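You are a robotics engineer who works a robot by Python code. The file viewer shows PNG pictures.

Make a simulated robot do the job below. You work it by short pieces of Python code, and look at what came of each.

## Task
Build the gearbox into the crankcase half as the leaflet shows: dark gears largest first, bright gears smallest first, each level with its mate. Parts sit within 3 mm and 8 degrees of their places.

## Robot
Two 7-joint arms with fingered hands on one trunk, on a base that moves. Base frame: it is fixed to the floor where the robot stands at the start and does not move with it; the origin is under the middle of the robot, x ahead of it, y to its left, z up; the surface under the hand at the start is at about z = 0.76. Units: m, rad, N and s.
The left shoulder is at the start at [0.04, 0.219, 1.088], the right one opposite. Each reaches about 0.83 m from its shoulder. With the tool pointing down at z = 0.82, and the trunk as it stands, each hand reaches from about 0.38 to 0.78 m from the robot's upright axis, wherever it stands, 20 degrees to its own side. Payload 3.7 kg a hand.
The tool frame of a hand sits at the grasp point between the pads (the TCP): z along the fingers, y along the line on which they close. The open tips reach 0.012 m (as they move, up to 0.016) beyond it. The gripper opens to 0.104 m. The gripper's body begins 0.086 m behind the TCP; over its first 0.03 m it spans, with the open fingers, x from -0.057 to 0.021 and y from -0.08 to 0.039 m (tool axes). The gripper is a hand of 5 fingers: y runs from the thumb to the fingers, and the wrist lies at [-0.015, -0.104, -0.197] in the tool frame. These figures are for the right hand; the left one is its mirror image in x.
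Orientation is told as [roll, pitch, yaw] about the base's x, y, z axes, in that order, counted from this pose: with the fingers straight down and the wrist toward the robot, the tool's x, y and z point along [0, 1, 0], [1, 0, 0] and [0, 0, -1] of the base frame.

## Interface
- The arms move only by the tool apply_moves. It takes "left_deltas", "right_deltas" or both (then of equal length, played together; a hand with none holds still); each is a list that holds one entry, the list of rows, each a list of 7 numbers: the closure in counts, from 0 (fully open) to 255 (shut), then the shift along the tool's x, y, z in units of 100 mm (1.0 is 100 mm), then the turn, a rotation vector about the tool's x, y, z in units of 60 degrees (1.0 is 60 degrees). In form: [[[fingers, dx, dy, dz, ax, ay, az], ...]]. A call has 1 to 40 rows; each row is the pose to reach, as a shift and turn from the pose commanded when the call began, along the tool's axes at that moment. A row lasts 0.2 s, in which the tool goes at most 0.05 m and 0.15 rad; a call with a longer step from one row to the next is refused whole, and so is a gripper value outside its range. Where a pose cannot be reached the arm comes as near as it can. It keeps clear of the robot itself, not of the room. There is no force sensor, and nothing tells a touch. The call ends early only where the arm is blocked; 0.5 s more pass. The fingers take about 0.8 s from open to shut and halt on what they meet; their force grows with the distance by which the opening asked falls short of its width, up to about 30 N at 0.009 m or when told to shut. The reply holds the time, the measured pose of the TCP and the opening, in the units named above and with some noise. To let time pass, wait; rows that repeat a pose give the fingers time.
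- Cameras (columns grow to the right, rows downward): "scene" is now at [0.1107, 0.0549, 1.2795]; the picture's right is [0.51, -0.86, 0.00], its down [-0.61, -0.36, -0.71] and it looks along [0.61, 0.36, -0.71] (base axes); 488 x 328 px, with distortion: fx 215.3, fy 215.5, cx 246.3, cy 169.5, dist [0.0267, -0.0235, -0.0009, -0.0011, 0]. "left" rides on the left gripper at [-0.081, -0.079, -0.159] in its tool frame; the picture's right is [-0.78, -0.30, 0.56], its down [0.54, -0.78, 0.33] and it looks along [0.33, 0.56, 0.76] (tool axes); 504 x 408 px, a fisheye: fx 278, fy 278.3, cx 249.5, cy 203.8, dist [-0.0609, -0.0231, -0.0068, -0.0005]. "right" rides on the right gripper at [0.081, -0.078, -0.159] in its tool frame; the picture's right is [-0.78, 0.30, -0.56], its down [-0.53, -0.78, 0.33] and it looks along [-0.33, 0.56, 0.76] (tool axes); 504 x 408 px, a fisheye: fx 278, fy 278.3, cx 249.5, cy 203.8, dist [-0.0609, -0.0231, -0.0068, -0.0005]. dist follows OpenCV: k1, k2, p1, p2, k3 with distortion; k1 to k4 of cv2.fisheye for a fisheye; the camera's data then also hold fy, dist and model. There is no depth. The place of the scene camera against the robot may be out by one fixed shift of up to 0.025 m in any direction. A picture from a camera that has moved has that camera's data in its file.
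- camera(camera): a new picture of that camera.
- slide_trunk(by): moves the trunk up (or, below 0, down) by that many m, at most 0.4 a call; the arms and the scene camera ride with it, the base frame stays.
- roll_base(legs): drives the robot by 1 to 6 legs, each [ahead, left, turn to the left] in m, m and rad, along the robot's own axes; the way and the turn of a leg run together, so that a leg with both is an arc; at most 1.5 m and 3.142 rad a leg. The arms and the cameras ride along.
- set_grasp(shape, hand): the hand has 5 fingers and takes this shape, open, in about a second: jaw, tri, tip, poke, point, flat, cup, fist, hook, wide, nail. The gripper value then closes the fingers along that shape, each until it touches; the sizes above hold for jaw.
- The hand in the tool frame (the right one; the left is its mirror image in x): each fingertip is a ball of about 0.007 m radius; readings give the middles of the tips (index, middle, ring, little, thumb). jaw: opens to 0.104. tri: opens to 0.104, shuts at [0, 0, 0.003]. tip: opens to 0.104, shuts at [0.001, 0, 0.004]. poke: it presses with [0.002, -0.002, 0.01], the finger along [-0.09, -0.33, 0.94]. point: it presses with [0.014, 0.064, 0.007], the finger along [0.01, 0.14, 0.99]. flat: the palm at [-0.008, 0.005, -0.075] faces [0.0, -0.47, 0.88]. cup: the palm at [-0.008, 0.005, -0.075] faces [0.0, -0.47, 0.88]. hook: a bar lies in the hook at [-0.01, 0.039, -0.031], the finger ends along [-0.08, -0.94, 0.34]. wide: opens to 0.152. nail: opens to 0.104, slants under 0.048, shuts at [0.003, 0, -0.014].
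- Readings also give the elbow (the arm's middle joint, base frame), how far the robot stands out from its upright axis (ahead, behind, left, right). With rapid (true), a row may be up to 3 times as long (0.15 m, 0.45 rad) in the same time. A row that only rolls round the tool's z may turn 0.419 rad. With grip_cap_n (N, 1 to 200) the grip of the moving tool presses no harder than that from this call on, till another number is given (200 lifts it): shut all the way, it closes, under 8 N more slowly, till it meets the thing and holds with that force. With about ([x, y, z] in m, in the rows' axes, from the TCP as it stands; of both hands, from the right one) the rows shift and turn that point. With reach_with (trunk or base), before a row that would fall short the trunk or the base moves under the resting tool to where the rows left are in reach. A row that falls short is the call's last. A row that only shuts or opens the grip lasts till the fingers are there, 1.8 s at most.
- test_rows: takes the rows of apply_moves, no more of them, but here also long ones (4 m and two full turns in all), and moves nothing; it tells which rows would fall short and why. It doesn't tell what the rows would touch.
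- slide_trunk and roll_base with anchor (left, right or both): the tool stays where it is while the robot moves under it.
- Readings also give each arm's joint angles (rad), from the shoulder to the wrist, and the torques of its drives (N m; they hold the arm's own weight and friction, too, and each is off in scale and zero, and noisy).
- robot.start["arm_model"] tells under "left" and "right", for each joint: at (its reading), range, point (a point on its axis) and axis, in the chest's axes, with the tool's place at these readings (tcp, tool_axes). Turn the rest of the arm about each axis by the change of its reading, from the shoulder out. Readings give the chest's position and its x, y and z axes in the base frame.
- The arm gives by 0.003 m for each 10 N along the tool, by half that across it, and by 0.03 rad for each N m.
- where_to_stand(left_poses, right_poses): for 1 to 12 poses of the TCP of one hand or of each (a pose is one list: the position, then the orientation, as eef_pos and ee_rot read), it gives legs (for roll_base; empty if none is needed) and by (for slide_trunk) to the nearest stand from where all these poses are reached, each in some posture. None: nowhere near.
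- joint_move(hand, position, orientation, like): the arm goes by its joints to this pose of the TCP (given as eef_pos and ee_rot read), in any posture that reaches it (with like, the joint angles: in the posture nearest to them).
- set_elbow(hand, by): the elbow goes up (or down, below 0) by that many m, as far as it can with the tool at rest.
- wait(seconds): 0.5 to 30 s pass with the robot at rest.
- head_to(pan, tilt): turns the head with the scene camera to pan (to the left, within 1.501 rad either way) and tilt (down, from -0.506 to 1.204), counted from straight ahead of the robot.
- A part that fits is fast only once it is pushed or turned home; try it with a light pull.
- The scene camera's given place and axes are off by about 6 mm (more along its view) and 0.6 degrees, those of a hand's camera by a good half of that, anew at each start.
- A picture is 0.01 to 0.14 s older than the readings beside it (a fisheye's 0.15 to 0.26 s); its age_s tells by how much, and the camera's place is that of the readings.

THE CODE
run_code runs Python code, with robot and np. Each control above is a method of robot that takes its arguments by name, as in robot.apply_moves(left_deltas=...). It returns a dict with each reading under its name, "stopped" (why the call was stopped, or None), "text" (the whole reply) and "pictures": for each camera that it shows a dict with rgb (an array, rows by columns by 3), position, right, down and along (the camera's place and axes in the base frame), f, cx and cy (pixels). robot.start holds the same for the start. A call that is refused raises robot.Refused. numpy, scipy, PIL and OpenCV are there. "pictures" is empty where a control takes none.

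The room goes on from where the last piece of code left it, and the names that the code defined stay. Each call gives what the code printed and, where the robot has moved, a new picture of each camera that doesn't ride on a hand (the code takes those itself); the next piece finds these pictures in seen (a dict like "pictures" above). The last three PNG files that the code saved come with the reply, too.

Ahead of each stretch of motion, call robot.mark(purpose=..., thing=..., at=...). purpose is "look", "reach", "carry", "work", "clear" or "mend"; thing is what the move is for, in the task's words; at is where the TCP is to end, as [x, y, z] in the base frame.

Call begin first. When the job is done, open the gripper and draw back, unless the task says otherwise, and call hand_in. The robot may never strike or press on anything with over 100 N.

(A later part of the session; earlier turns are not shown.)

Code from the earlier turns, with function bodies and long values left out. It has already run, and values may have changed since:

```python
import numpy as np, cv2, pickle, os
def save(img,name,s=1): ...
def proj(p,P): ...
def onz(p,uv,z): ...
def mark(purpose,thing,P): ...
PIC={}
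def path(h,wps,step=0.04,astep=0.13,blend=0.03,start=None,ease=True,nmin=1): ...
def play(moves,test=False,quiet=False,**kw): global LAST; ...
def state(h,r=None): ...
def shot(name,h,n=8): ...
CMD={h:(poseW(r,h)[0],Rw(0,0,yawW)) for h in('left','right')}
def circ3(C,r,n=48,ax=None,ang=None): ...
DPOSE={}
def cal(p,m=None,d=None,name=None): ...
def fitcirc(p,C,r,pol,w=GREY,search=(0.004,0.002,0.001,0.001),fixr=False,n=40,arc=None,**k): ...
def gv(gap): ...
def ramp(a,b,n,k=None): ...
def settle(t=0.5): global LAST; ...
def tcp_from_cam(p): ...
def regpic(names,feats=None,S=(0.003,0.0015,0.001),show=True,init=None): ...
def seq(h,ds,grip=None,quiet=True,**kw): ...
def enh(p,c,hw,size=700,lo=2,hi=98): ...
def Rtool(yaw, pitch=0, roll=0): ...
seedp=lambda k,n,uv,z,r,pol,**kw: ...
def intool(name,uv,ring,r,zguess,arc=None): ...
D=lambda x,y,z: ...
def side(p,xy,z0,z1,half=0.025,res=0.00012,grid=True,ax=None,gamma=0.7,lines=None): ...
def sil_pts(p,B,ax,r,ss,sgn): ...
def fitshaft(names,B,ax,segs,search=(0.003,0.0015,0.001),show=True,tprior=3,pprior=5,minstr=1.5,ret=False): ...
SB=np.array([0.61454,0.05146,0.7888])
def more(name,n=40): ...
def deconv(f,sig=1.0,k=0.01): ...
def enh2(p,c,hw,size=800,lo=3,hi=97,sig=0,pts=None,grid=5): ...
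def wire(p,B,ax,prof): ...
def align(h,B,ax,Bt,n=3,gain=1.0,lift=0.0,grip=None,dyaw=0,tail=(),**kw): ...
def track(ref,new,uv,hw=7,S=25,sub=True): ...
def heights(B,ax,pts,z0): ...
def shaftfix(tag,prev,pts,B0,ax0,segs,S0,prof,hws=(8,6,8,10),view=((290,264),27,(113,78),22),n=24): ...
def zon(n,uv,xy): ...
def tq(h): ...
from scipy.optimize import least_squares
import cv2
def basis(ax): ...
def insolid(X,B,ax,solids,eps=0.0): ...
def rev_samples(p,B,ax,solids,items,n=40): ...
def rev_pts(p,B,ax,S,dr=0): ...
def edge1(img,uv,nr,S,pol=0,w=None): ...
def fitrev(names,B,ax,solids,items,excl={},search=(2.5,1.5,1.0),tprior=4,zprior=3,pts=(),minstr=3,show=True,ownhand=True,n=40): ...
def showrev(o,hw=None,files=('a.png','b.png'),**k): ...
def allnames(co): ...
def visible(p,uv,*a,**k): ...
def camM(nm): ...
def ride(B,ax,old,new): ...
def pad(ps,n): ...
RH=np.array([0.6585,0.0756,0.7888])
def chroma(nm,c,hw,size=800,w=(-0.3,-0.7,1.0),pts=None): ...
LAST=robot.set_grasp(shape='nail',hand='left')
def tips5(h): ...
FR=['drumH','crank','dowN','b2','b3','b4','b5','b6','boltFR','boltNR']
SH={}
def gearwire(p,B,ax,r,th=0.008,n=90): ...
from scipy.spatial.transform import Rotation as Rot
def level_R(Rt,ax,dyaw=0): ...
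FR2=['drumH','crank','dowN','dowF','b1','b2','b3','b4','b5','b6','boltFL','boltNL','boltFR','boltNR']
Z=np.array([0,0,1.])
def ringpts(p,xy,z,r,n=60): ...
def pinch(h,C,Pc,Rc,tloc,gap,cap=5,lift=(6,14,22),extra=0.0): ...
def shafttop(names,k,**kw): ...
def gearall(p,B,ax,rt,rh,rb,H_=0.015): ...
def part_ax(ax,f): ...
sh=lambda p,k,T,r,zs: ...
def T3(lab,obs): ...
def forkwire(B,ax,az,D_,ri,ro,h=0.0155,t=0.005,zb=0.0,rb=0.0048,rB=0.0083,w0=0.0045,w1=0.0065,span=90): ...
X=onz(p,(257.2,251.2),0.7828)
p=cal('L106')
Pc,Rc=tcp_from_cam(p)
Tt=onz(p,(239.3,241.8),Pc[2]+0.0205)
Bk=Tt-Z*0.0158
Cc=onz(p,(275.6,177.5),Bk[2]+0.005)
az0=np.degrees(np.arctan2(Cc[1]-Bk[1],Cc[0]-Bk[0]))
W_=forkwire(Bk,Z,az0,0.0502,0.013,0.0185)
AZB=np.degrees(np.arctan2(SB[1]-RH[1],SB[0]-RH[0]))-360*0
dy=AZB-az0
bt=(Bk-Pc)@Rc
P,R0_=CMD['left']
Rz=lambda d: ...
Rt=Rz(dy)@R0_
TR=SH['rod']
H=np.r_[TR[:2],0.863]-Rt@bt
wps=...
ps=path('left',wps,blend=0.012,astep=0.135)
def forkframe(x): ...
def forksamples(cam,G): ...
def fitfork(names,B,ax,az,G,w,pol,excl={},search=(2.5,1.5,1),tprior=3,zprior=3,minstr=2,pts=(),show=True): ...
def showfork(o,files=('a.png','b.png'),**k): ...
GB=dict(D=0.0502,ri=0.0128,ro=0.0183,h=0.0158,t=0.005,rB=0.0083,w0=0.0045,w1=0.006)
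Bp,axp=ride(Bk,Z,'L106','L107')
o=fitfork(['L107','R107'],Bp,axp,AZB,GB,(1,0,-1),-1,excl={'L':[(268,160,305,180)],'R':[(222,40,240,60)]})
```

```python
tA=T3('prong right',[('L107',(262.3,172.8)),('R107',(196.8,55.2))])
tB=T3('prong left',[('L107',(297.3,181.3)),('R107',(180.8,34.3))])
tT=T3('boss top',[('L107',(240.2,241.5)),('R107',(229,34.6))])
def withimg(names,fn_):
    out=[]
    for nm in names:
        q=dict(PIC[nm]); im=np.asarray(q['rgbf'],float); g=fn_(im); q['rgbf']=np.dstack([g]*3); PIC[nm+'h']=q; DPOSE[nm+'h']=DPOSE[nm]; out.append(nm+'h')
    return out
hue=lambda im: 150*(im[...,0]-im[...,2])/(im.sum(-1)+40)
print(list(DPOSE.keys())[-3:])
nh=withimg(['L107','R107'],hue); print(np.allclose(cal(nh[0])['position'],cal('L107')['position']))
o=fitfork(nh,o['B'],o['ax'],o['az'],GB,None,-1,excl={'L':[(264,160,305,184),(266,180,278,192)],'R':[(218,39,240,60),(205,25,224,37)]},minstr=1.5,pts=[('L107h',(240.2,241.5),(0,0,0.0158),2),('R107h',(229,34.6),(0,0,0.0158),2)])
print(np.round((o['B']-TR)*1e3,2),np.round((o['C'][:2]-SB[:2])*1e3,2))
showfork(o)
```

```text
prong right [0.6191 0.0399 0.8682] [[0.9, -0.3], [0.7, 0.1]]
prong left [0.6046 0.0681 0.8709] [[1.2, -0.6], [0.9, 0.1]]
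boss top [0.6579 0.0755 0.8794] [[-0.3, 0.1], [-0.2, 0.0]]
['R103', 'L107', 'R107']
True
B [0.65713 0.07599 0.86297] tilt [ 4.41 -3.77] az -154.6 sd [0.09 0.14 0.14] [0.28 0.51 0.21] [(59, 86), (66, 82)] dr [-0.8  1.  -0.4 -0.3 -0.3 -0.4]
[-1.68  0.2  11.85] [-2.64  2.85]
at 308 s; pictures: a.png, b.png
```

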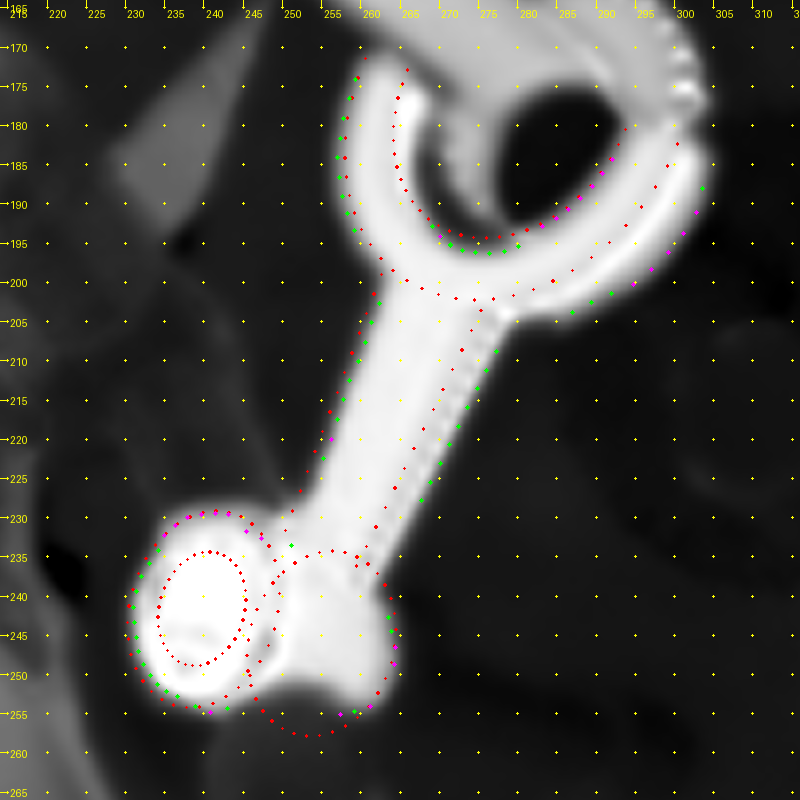

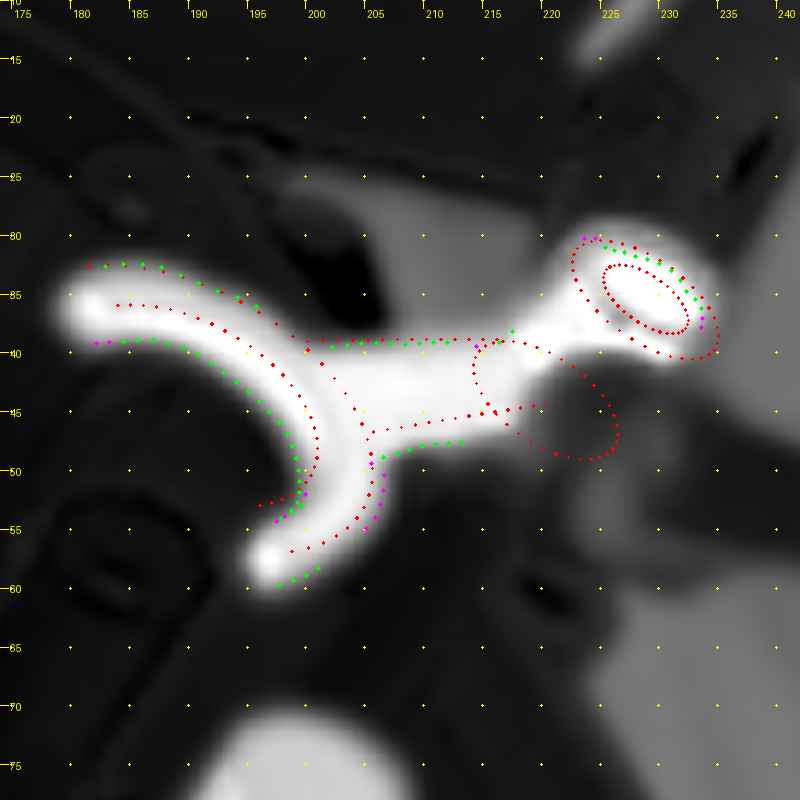

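```python
print(proj(cal('R107'),TR), proj(cal('L107'),np.array([[RH[0],RH[1],0.835]])))
oG=o; axh=np.array([np.radians(3.9),np.radians(-3.8),1]); axh/=np.linalg.norm(axh)
align('left',o['B'],axh,TR+np.array([0,0,0.0035]),n=3,dyaw=AZB+154.1)
shot('L108','left',24); shot('R108','right',24)
regpic(['L108'],feats=FR2,show=False); regpic(['R108'],feats=FR,show=False)
Bp,axp=ride(oG['B'],oG['ax'],'L107','L108'); _,up_=ride(oG['B'],oG['u'],'L107','L108'); azp=np.degrees(np.arctan2(up_[1],up_[0]))
print(np.round((Bp-TR)*1e3,2),np.round(np.degrees(axp[:2]),2),azp)
print(track('L107','L108',(240,241),hw=10,S=4),track('L107','L108',(262,190),hw=6,S=4))
cL,cR=cal('L108'),cal('R108')
W_=np.vstack([forkwire(Bp,axp,azp,0.0502,0.0128,0.0183,h=0.0158),circ3(TR,0.0045,24),circ3(np.r_[TR[:2],0.83],0.0045,24)])
save(enh2(PIC['L108'],(265,218),52,pts=proj(cL,W_)),'a.png'); save(enh2(PIC['R108'],(203,50),34,pts=proj(cR,W_)),'b.png')
```

```text
[[216.50761282  51.19135161]] [[272.57897962 253.23118347]]
left t 309.5 P [0.6639 0.076  0.85  ] rpy [  4.5  -0.9 -99.3] err mm [-0.1  0.3 -0.3] deg [0.07 0.05 0.15] gap 0.0114 q [1.333, 0.349, -1.314, 1.236, 1.787, -1.19, -0.979]
[0.35 1.05 4.52] [0.52 0.24] -151.52862338925806
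(array([240.88335494, 242.07731815]), 0.8) (array([258.98311315, 189.48207745]), 0.89)
at 310 s; pictures: scene, a.png, b.png
```

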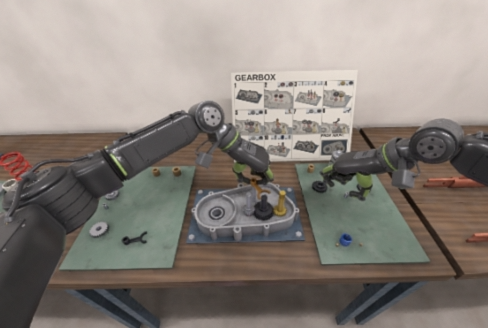

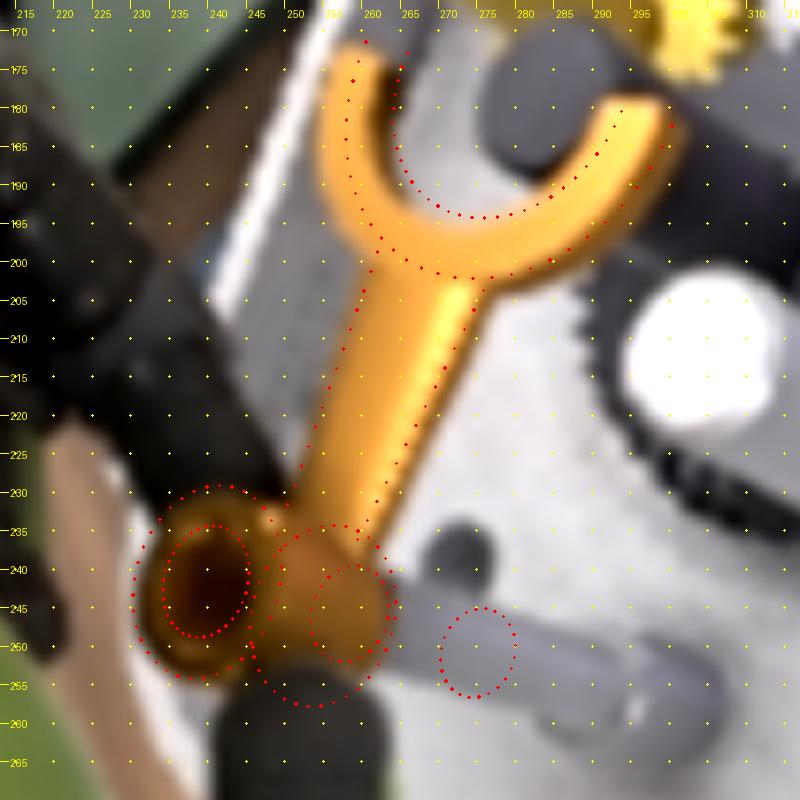

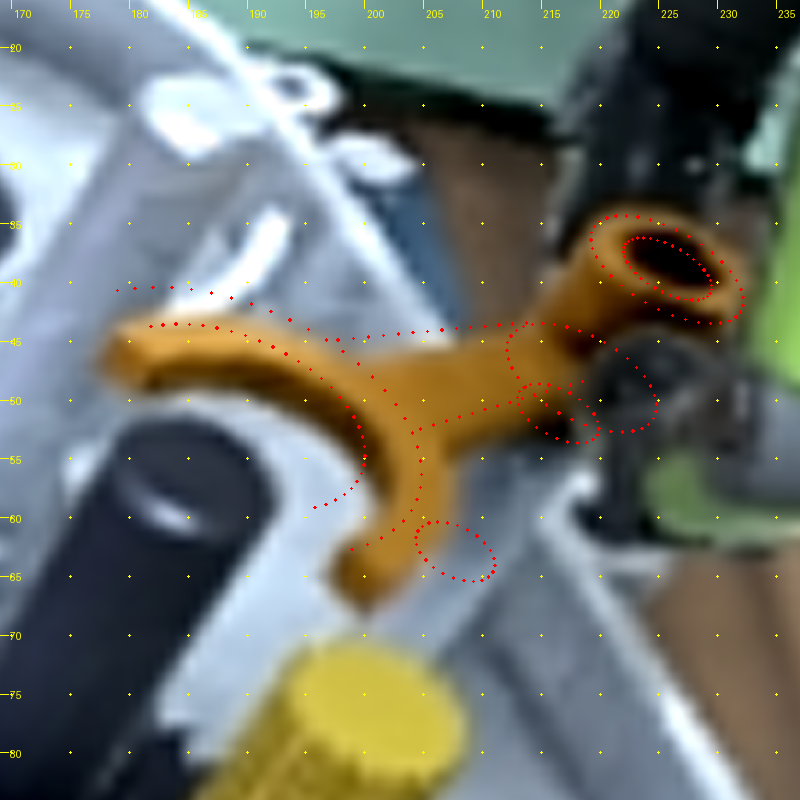

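```python
tA=T3('prong right',[('L108',(259.2,172.8)),('R108',(200,63))])
tB=T3('prong left',[('L108',(294.8,179.3)),('R108',(179.8,44.8))])
tT=T3('boss top',[('L108',(240.4,242)),('R108',(225.6,38.2))])
nh=withimg(['L108','R108'],hue)
o=fitfork(nh,Bp,axp,azp+3,GB,None,-1,excl={'L':[(264,160,305,178),(240,250,260,262)],'R':[(216,43,240,60),(205,25,222,40)]},minstr=1.5,pts=[('L108h',(240.4,242),(0,0,0.0158),2),('R108h',(225.6,38.2),(0,0,0.0158),2)])
print(np.round((o['B']-TR)*1e3,2),np.round((o['C'][:2]-SB[:2])*1e3,2))
W_=np.vstack([forkwire(o['B'],o['ax'],o['az'],0.0502,0.0128,0.0183,h=0.0158),circ3(TR,0.0045,24),circ3(np.r_[TR[:2],0.83],0.0045,24)])
save(enh2(PIC['L108'],(265,218),52,pts=proj(cL,W_)),'a.png'); save(enh2(PIC['R108'],(203,55),34,pts=proj(cR,W_)),'b.png')
it=[('l',0.03,0.052,0.0045,dict())]
os_=fitrev(['L108'],RH,[0,0,1],[(0,0.0623,0.0045,0)],it,search=(2,1,1),tprior=1,zprior=0.1); print(np.round((os_['B']+os_['ax']*0.0623-TR)*1e3,2))
```

```text
prong right [0.6252 0.0368 0.8611] [[0.1, -0.1], [0.1, -0.0]]
prong left [0.6076 0.0634 0.86  ] [[0.7, -0.3], [0.5, 0.0]]
boss top [0.659  0.0777 0.8717] [[-0.2, 0.1], [-0.1, 0.0]]
B [0.65954 0.07633 0.85534] tilt [-1.17  3.79] az -148.69 sd [0.09 0.15 0.13] [0.31 0.44 0.2 ] [(67, 87), (56, 82)] dr [-0.8  0.8 -0.3 -0.3 -0.3 -0.3]
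[0.72 0.53 4.22] [ 2.08 -1.17]
B [0.65506 0.07994 0.7888 ] tilt deg [0.2  0.14] sd mm [3.7  4.95 0.1 ] [0.72 0.85] {'L108': (27, 28)} dr [0.1]
[-3.54  4.3  -0.02]
at 310 s; pictures: a.png, b.png
```

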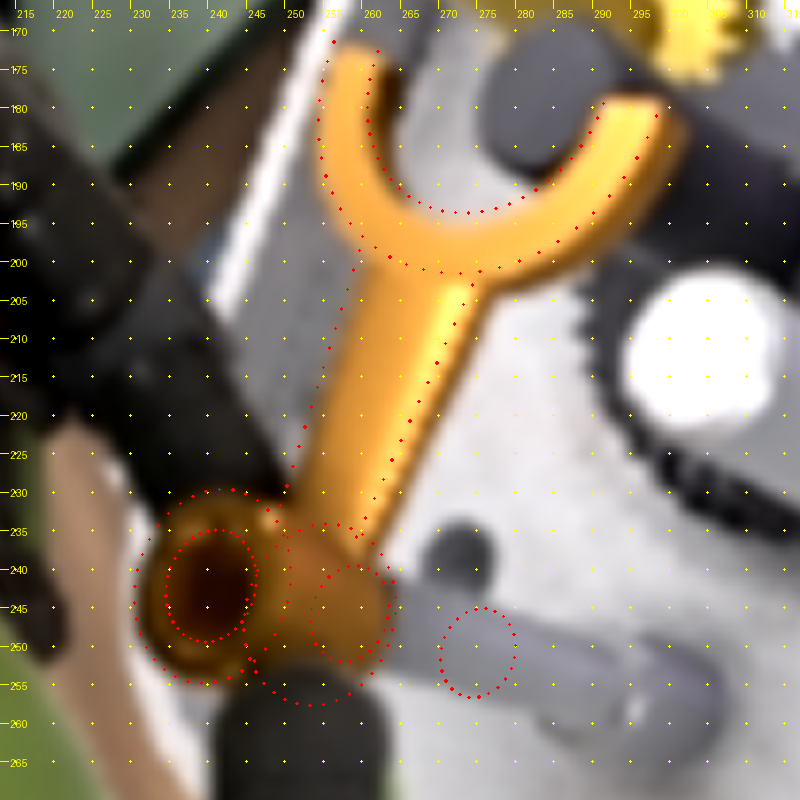

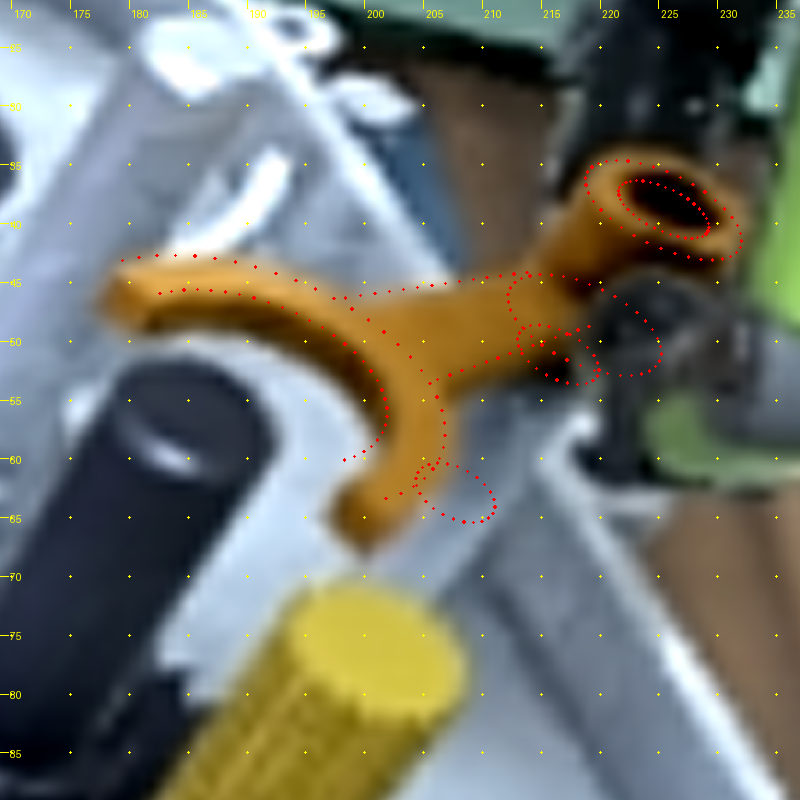

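```python
oG=o; TR2=TR+np.array([-0.0004,-0.0003,0])
align('left',o['B'],part_ax(o['ax'],0.7),TR2+np.array([0,0,0.002]),n=2,dyaw=-2.0)
def forkcheck(tag,old,oG,G,imgfn,excl,tops=None,TRx=None,S2=SB):
    shot('L'+tag,'left',24); shot('R'+tag,'right',24)
    regpic(['L'+tag],feats=FR2,show=False); regpic(['R'+tag],feats=FR,show=False)
    Bp,axp=ride(oG['B'],oG['ax'],'L'+old,'L'+tag); _,up_=ride(oG['B'],oG['u'],'L'+old,'L'+tag); azp=np.degrees(np.arctan2(up_[1],up_[0]))
    print('ride',np.round((Bp-TRx)*1e3,2),np.round(np.degrees(axp[:2]),2),round(azp,2))
    nh=withimg(['L'+tag,'R'+tag],imgfn); cL,cR=cal('L'+tag),cal('R'+tag)
    ex={'L':excl['L'],'R':[]}
    bt_=proj(cR,Bp+axp*0.008)[0]; ex['R']=[(bt_[0]-6,bt_[1]-1,bt_[0]+16,bt_[1]+16)]
    o=fitfork(nh,Bp,axp,azp,G,None,-1,excl=ex,minstr=1.5)
    print('fit',np.round((o['B']-TRx)*1e3,2),np.round((o['C'][:2]-S2[:2])*1e3,2))
    W_=np.vstack([forkwire(o['B'],o['ax'],o['az'],G['D'],G['ri'],G['ro'],h=G['h']),circ3(TRx,0.0045,24)])
    cr=np.round(proj(cR,(o['B']+o['C'])/2)[0]); cl=np.round(proj(cL,(o['B']+o['C'])/2)[0])
    save(enh2(PIC['L'+tag],tuple(cl),54,pts=proj(cL,W_)),'a.png'); save(enh2(PIC['R'+tag],tuple(cr),34,pts=proj(cR,W_)),'b.png')
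    return o
EXF={'L':[(264,160,305,178),(240,250,260,262)]}
o=forkcheck('109','108',oG,GB,hue,EXF,TRx=TR2)
```

```text
left t 311.3 P [0.6618 0.0753 0.8485] rpy [   3.1    1.5 -101.5] err mm [-1.   0.4  0.5] deg [0.1  0.14 0.04] gap 0.0114 q [1.351, 0.312, -1.328, 1.189, 1.789, -1.244, -1.004]
ride [-0.1   0.38  1.93] [-0.28  1.16] -150.83
B [0.65859 0.07585 0.85301] tilt [-0.54  1.74] az -151.26 sd [0.09 0.13 0.13] [0.26 0.42 0.18] [(81, 91), (68, 88)] dr [-0.8  0.9 -0.4 -0.4 -0.3 -0.4]
fit [0.17 0.35 1.89] [0.03 0.26]
at 311 s; pictures: scene, a.png, b.png
```

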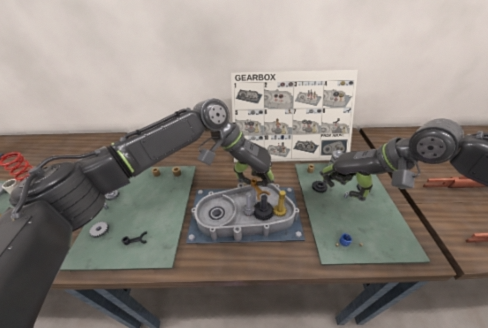

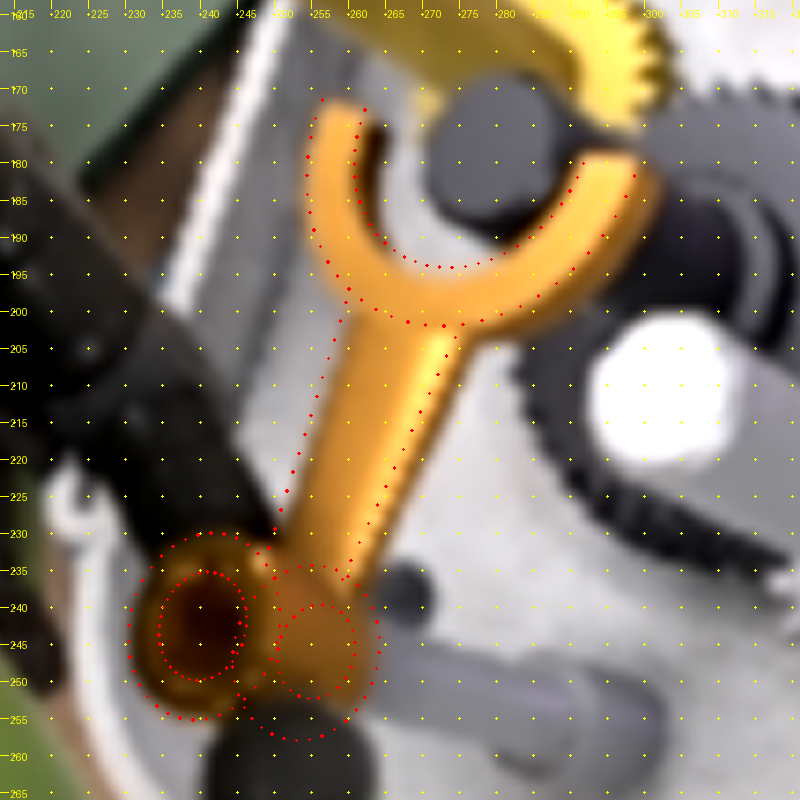

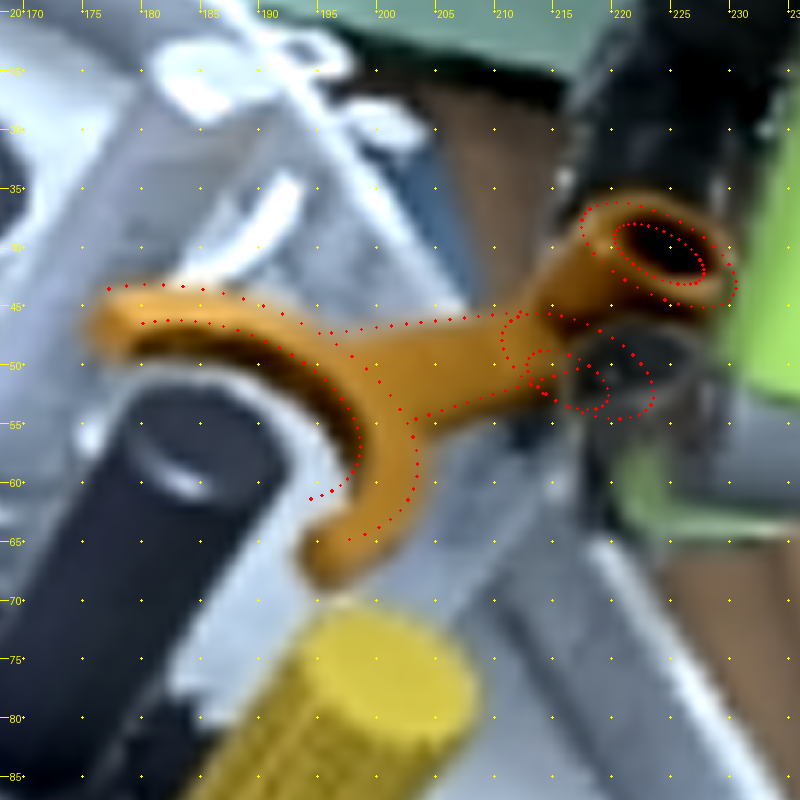

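```python
oG=o; print(tq('left'))
align('left',o['B'],part_ax(o['ax'],0.5),np.r_[TR2[:2],o['B'][2]-0.0008],n=1,tail=[[0,0,-2.5],[0,0,-5.5],[0,0,-8]])
print(tq('left'))
o=forkcheck('110','109',oG,GB,hue,EXF,TRx=TR2)
```

```text
{'left_joint torques': [16.5, 0.2, 6.2, 2.0, 0.7, 0.5, -0.1]}
left t 312.9 P [0.6635 0.0752 0.8382] rpy [   2.8    2.5 -101.5] err mm [ 0.9  0.5 -0.9] deg [ 0.19 -0.03  0.05] gap 0.0114 q [1.34, 0.3, -1.337, 1.173, 1.773, -1.241, -1.007]
{'left_joint torques': [16.7, 0.3, 6.6, 1.6, 0.6, 0.4, -0.1]}
ride [ 0.59 -0.11 -8.23] [-0.4   0.81] -151.23
B [0.65872 0.0758  0.84284] tilt [ 1.64 -2.13] az -150.14 sd [0.1  0.14 0.15] [0.34 0.54 0.23] [(67, 86), (52, 72)] dr [-0.7  0.5 -0.3 -0.3 -0.4 -0.3]
fit [ 0.3   0.3  -8.27] [ 0.65 -0.67]
at 313 s; pictures: scene, a.png, b.png
```

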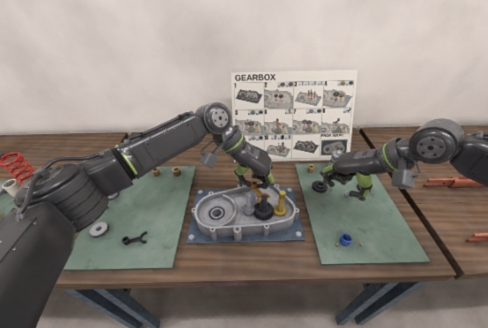

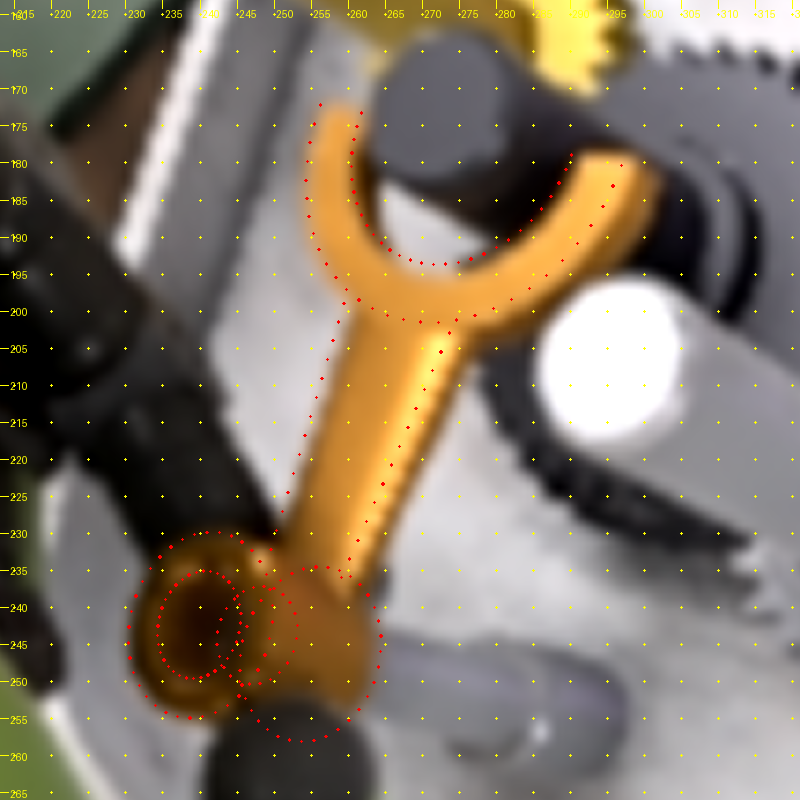

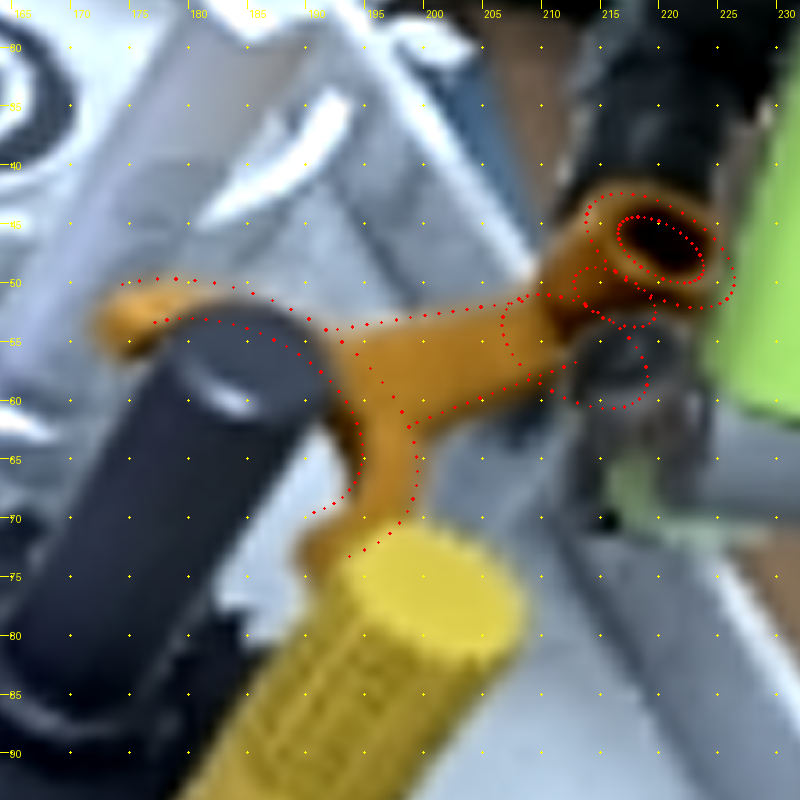

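```python
oG=o
seq('left',[[-0.2,0,-6],[-0.3,0,-14],[-0.3,0,-22],[-0.3,0,-26]]); print(tq('left'))
o=forkcheck('111','110',oG,GB,hue,{'L':[(264,160,305,178),(240,250,260,262),(245,160,275,196)]},TRx=TR2)
cL=cal('L111'); save(enh2(PIC['L111'],(275,185),32,pts=ringpts(cL,SB,0.8138,0.012),hi=90),'c.png')
```

```text
left t 314.5 P [0.6611 0.0754 0.814 ] rpy [   3.     2.5 -101.5] err mm [-1.2  0.7  0.9] deg [ 0.15 -0.2  -0.01] gap 0.0122 q [1.297, 0.297, -1.342, 1.161, 1.754, -1.213, -1.033]
{'left_joint torques': [16.0, 1.2, 5.4, 1.4, 0.4, 0.2, -0.1]}
ride [ -0.94   0.49 -32.21] [ 1.58 -2.08] -150.13
B [0.65787 0.07589 0.81959] tilt [ 1.   -2.76] az -153.39 sd [0.1  0.2  0.24] [0.43 0.77 0.29] [(31, 44), (42, 55)] dr [ 0.7 -0.1 -0.6 -0.4 -0.1 -0.2]
fit [ -0.54   0.4  -31.53] [-1.56  1.97]
at 315 s; pictures: scene, a.png, b.png, c.png
```

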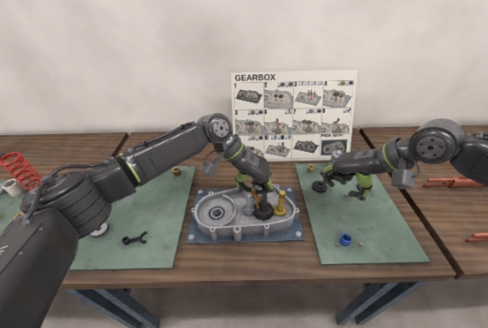

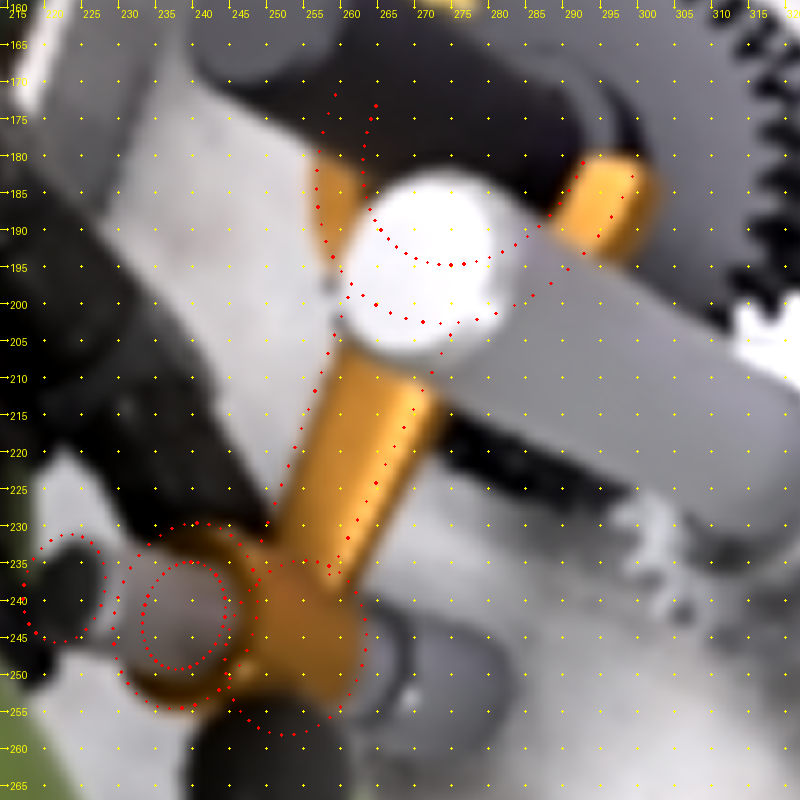

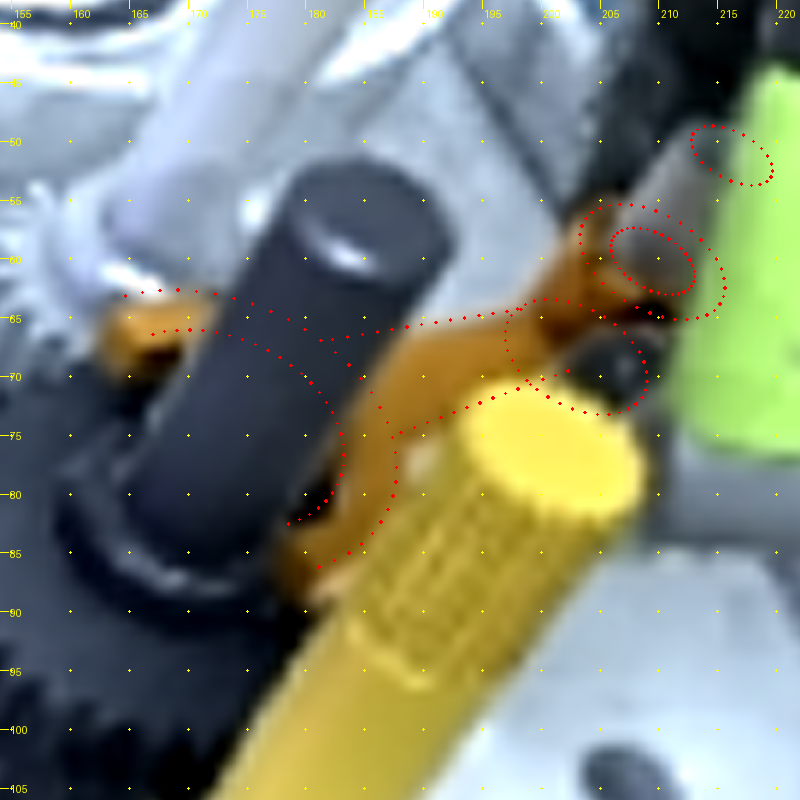

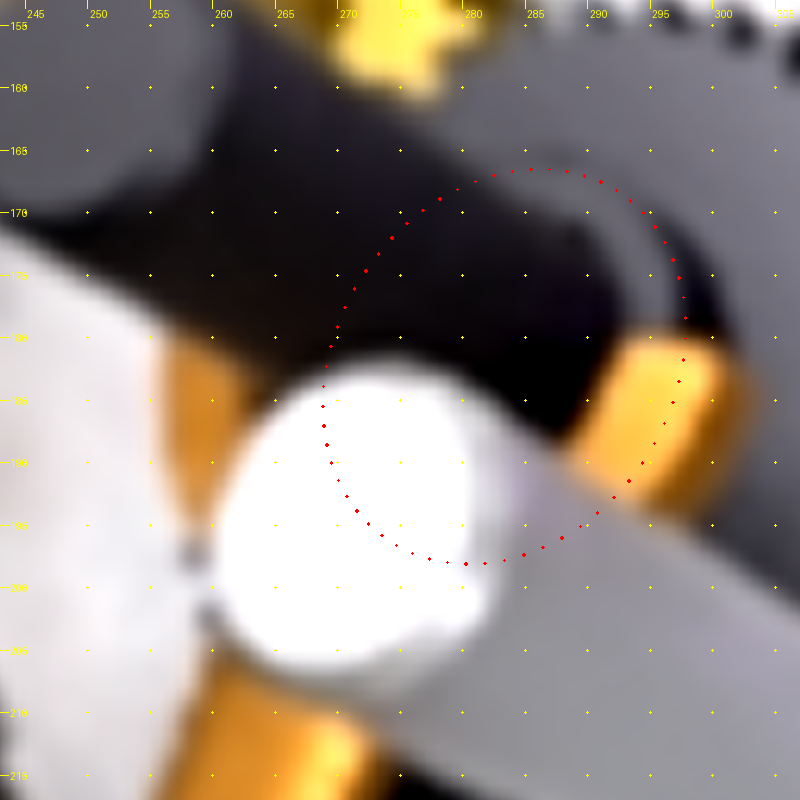

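```python
oG=o
align('left',o['B'],Z,o['B']+np.array([0.0004,-0.0002,-0.002]),n=2,dyaw=2.2)
o=forkcheck('112','111',oG,GB,hue,{'L':[(264,160,305,178),(240,250,260,262),(245,160,275,196)]},TRx=TR2); print(tq('left'))
print(track('L111','L112',(296,182),hw=5,S=5))
```

```text
left t 315.6 P [0.6617 0.075  0.8127] rpy [  2.8   2.5 -99.6] err mm [-1.1  0.3  1.6] deg [ 0.19 -0.03 -0.25] gap 0.0122 q [1.293, 0.304, -1.346, 1.175, 1.74, -1.194, -0.995]
ride [ -0.49   0.33 -33.09] [ 1.32 -2.76] -151.52
B [0.65743 0.07659 0.81949] tilt [-0.3  -3.34] az -150.65 sd [0.11 0.22 0.27] [0.44 0.77 0.28] [(33, 45), (43, 57)] dr [ 0.9 -0.1 -1.  -0.6  0.2 -0.8]
fit [ -0.99   1.1  -31.62] [-0.89  0.61]
{'left_joint torques': [14.8, 0.4, 5.1, 1.3, 0.3, 0.1, -0.2]}
(array([296.73623642, 181.93948768]), 0.97)
at 316 s; pictures: scene, a.png, b.png
```

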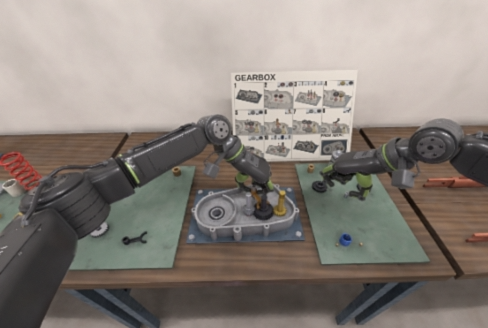

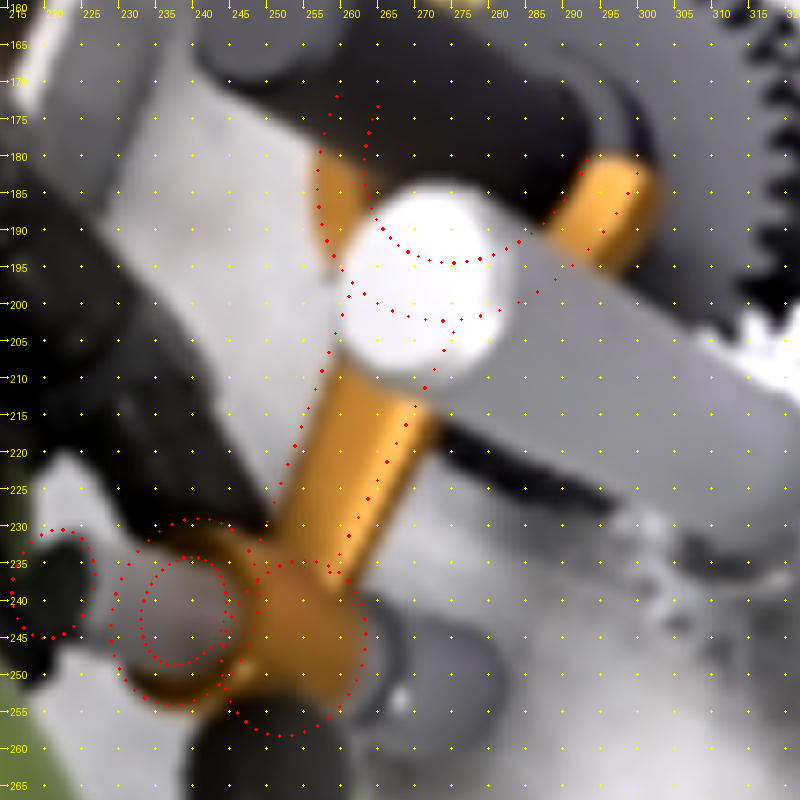

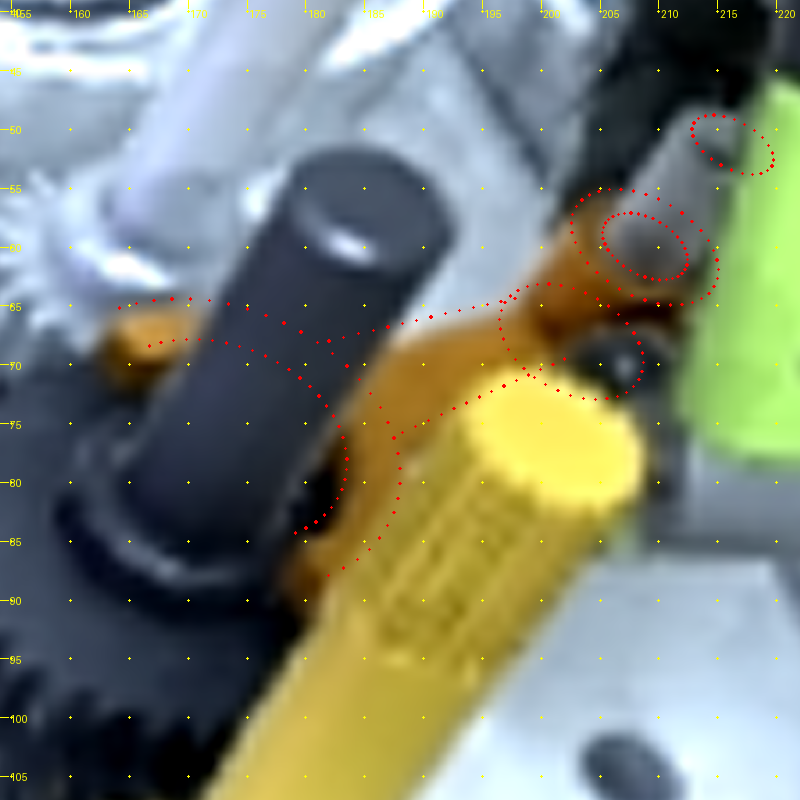

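```python
P,Rt=CMD['left']
mark('clear','brass fork',P+np.array([0,0,0.045]))
rows=[(P+np.array([0,0,d])*1e-3,Rt) for d in (2.5,5,8,14,28,42)]
play({'left':(rows,[gv(0.026)]*6)},quiet=True); settle(); state('left')
shot('L113','left',24); shot('R113','right',24)
regpic(['L113'],feats=FR2,show=False); regpic(['R113'],feats=FR,show=False)
cL,cR=cal('L113'),cal('R113')
W_=forkwire(np.r_[RH[:2],0.8088],Z,AZB,0.0502,0.0128,0.0183,h=0.0158)
save(enh2(PIC['L113'],tuple(np.round(proj(cL,W_).mean(0))),50,pts=proj(cL,W_)),'a.png'); save(enh2(PIC['R113'],(188,72),34,pts=proj(cR,W_)),'b.png')
```

```text
left t 317.7 P [0.6626 0.0751 0.8541] rpy [  2.8   2.5 -99.6] err mm [-0.1  0.4  1. ] deg [ 0.19 -0.03 -0.25] gap 0.0274 q [1.365, 0.312, -1.335, 1.201, 1.773, -1.241, -0.948]
at 318 s; pictures: scene, a.png, b.png
```

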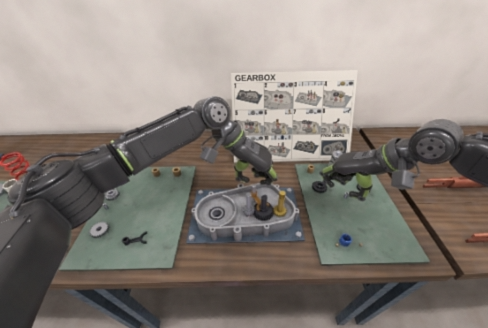

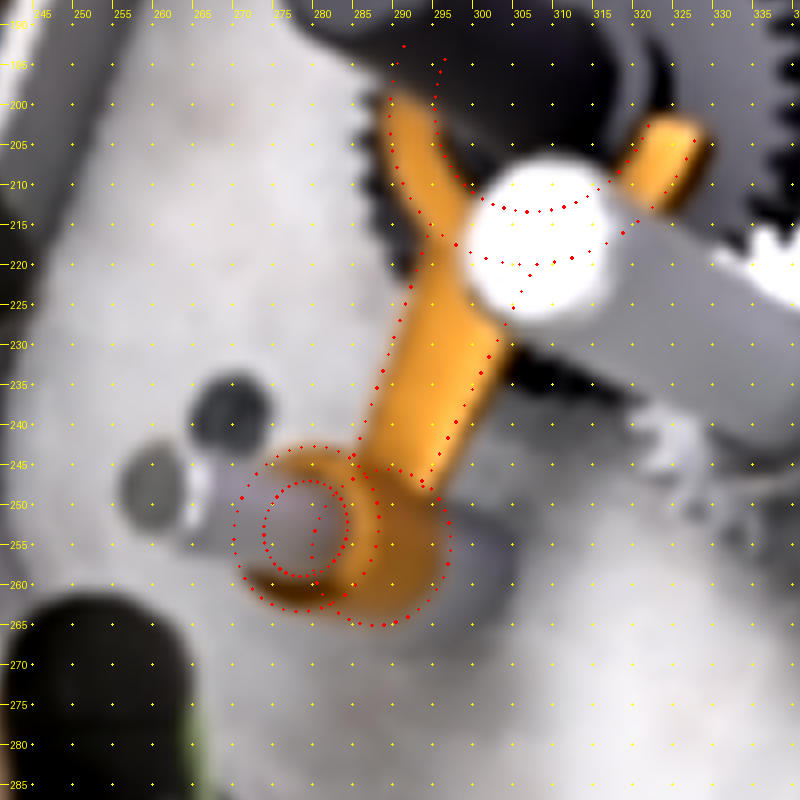

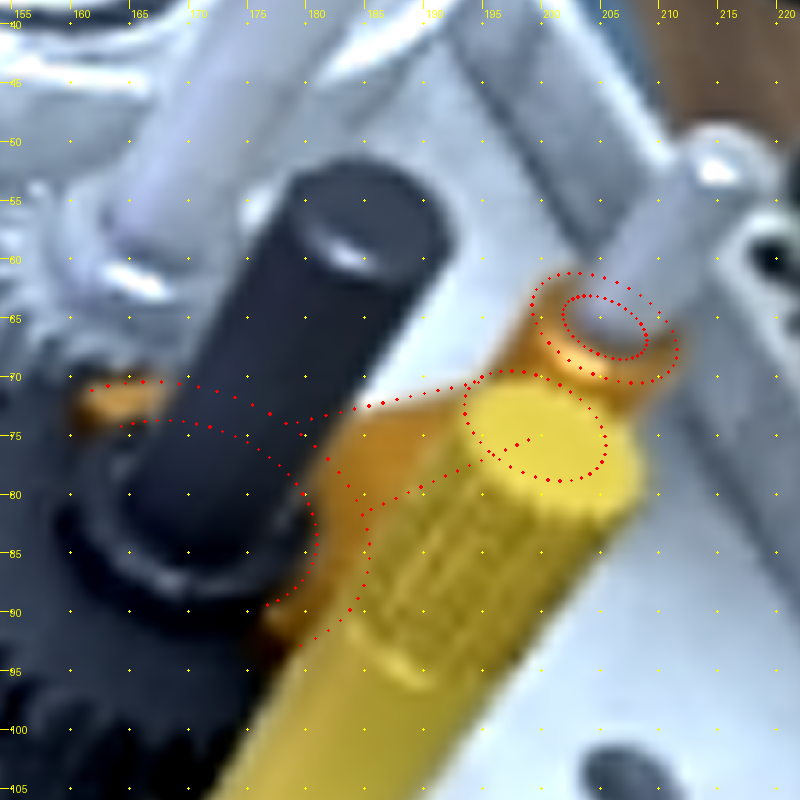

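```python
B3=np.array([0.705,0.5129,0.782])
f_=fitcirc(cal('L104'),B3,0.0068,1,search=(0.003,0.002,0.001),hand=False); print(np.round(f_['C'],4),f_['r'])
P,R0_=CMD['left']; RG=Rtool(-50,2)
G=np.r_[B3[:2],0.778]-RG@np.array([-0.002,-0.001,-0.012])*np.array([1,1,0])
ps=path('left',[(np.array([P[0],P[1],0.89]),R0_),(np.array([0.68,0.25,0.885]),Rtool(-78,2)),(np.array([G[0],G[1]-0.01,0.83]),RG),(G,RG)],blend=0.02)
n=len(ps); play({'left':(ps,None)},test=True)
mark('reach','third bright gear',np.r_[G[:2],0.76])
play({'left':(ps,[gv(0.026)]*2+ramp(gv(0.026),gv(0.043),n-2,4))},quiet=True); settle(); state('left')
shot('L114','left',16)
p=cal('L114'); Pc,Rc=tcp_from_cam(p); print(np.round((CMD['left'][0]-Pc)*1e3,1))
f_=fitcirc(p,B3,0.0068,1,search=(0.004,0.002,0.001,0.001),hand=False); print(np.round(f_['C'],4),f_['r'],f_['n'],np.round((f_['C']-Pc)@Rc*1e3,1))
save(PIC['L114']['rgb'],'a.png',2); save(enh2(PIC['L114'],(255,250),45,pts=gearall(p,f_['C']-Z*0.015,Z,0.019,0.0103,0.0068)),'b.png')
```

```text
[0.7035 0.5158 0.782 ] 0.0067769717839571446
every row is in reach
left fingertips at the last pose, as now bent (base frame): [[0.445, 0.752, 0.791], [0.428, 0.772, 0.825], [0.432, 0.788, 0.833], [0.436, 0.798, 0.84], [0.407, 0.77, 0.794]]
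left t 322.5 P [0.7055 0.5143 0.7791] rpy [ -0.2   1.9 -50.2] err mm [-1.4  0.6  1.1] deg [-0.15  0.1  -0.18] gap 0.0433 q [1.171, 0.929, -1.197, 0.829, 1.923, -1.15, -1.154]
[ 1.4  0.2 -0.5]
[0.7045 0.5121 0.782 ] 0.006856048964158863 40 [-1.7  0.4 -3.5]
at 323 s; pictures: scene, a.png, b.png
```

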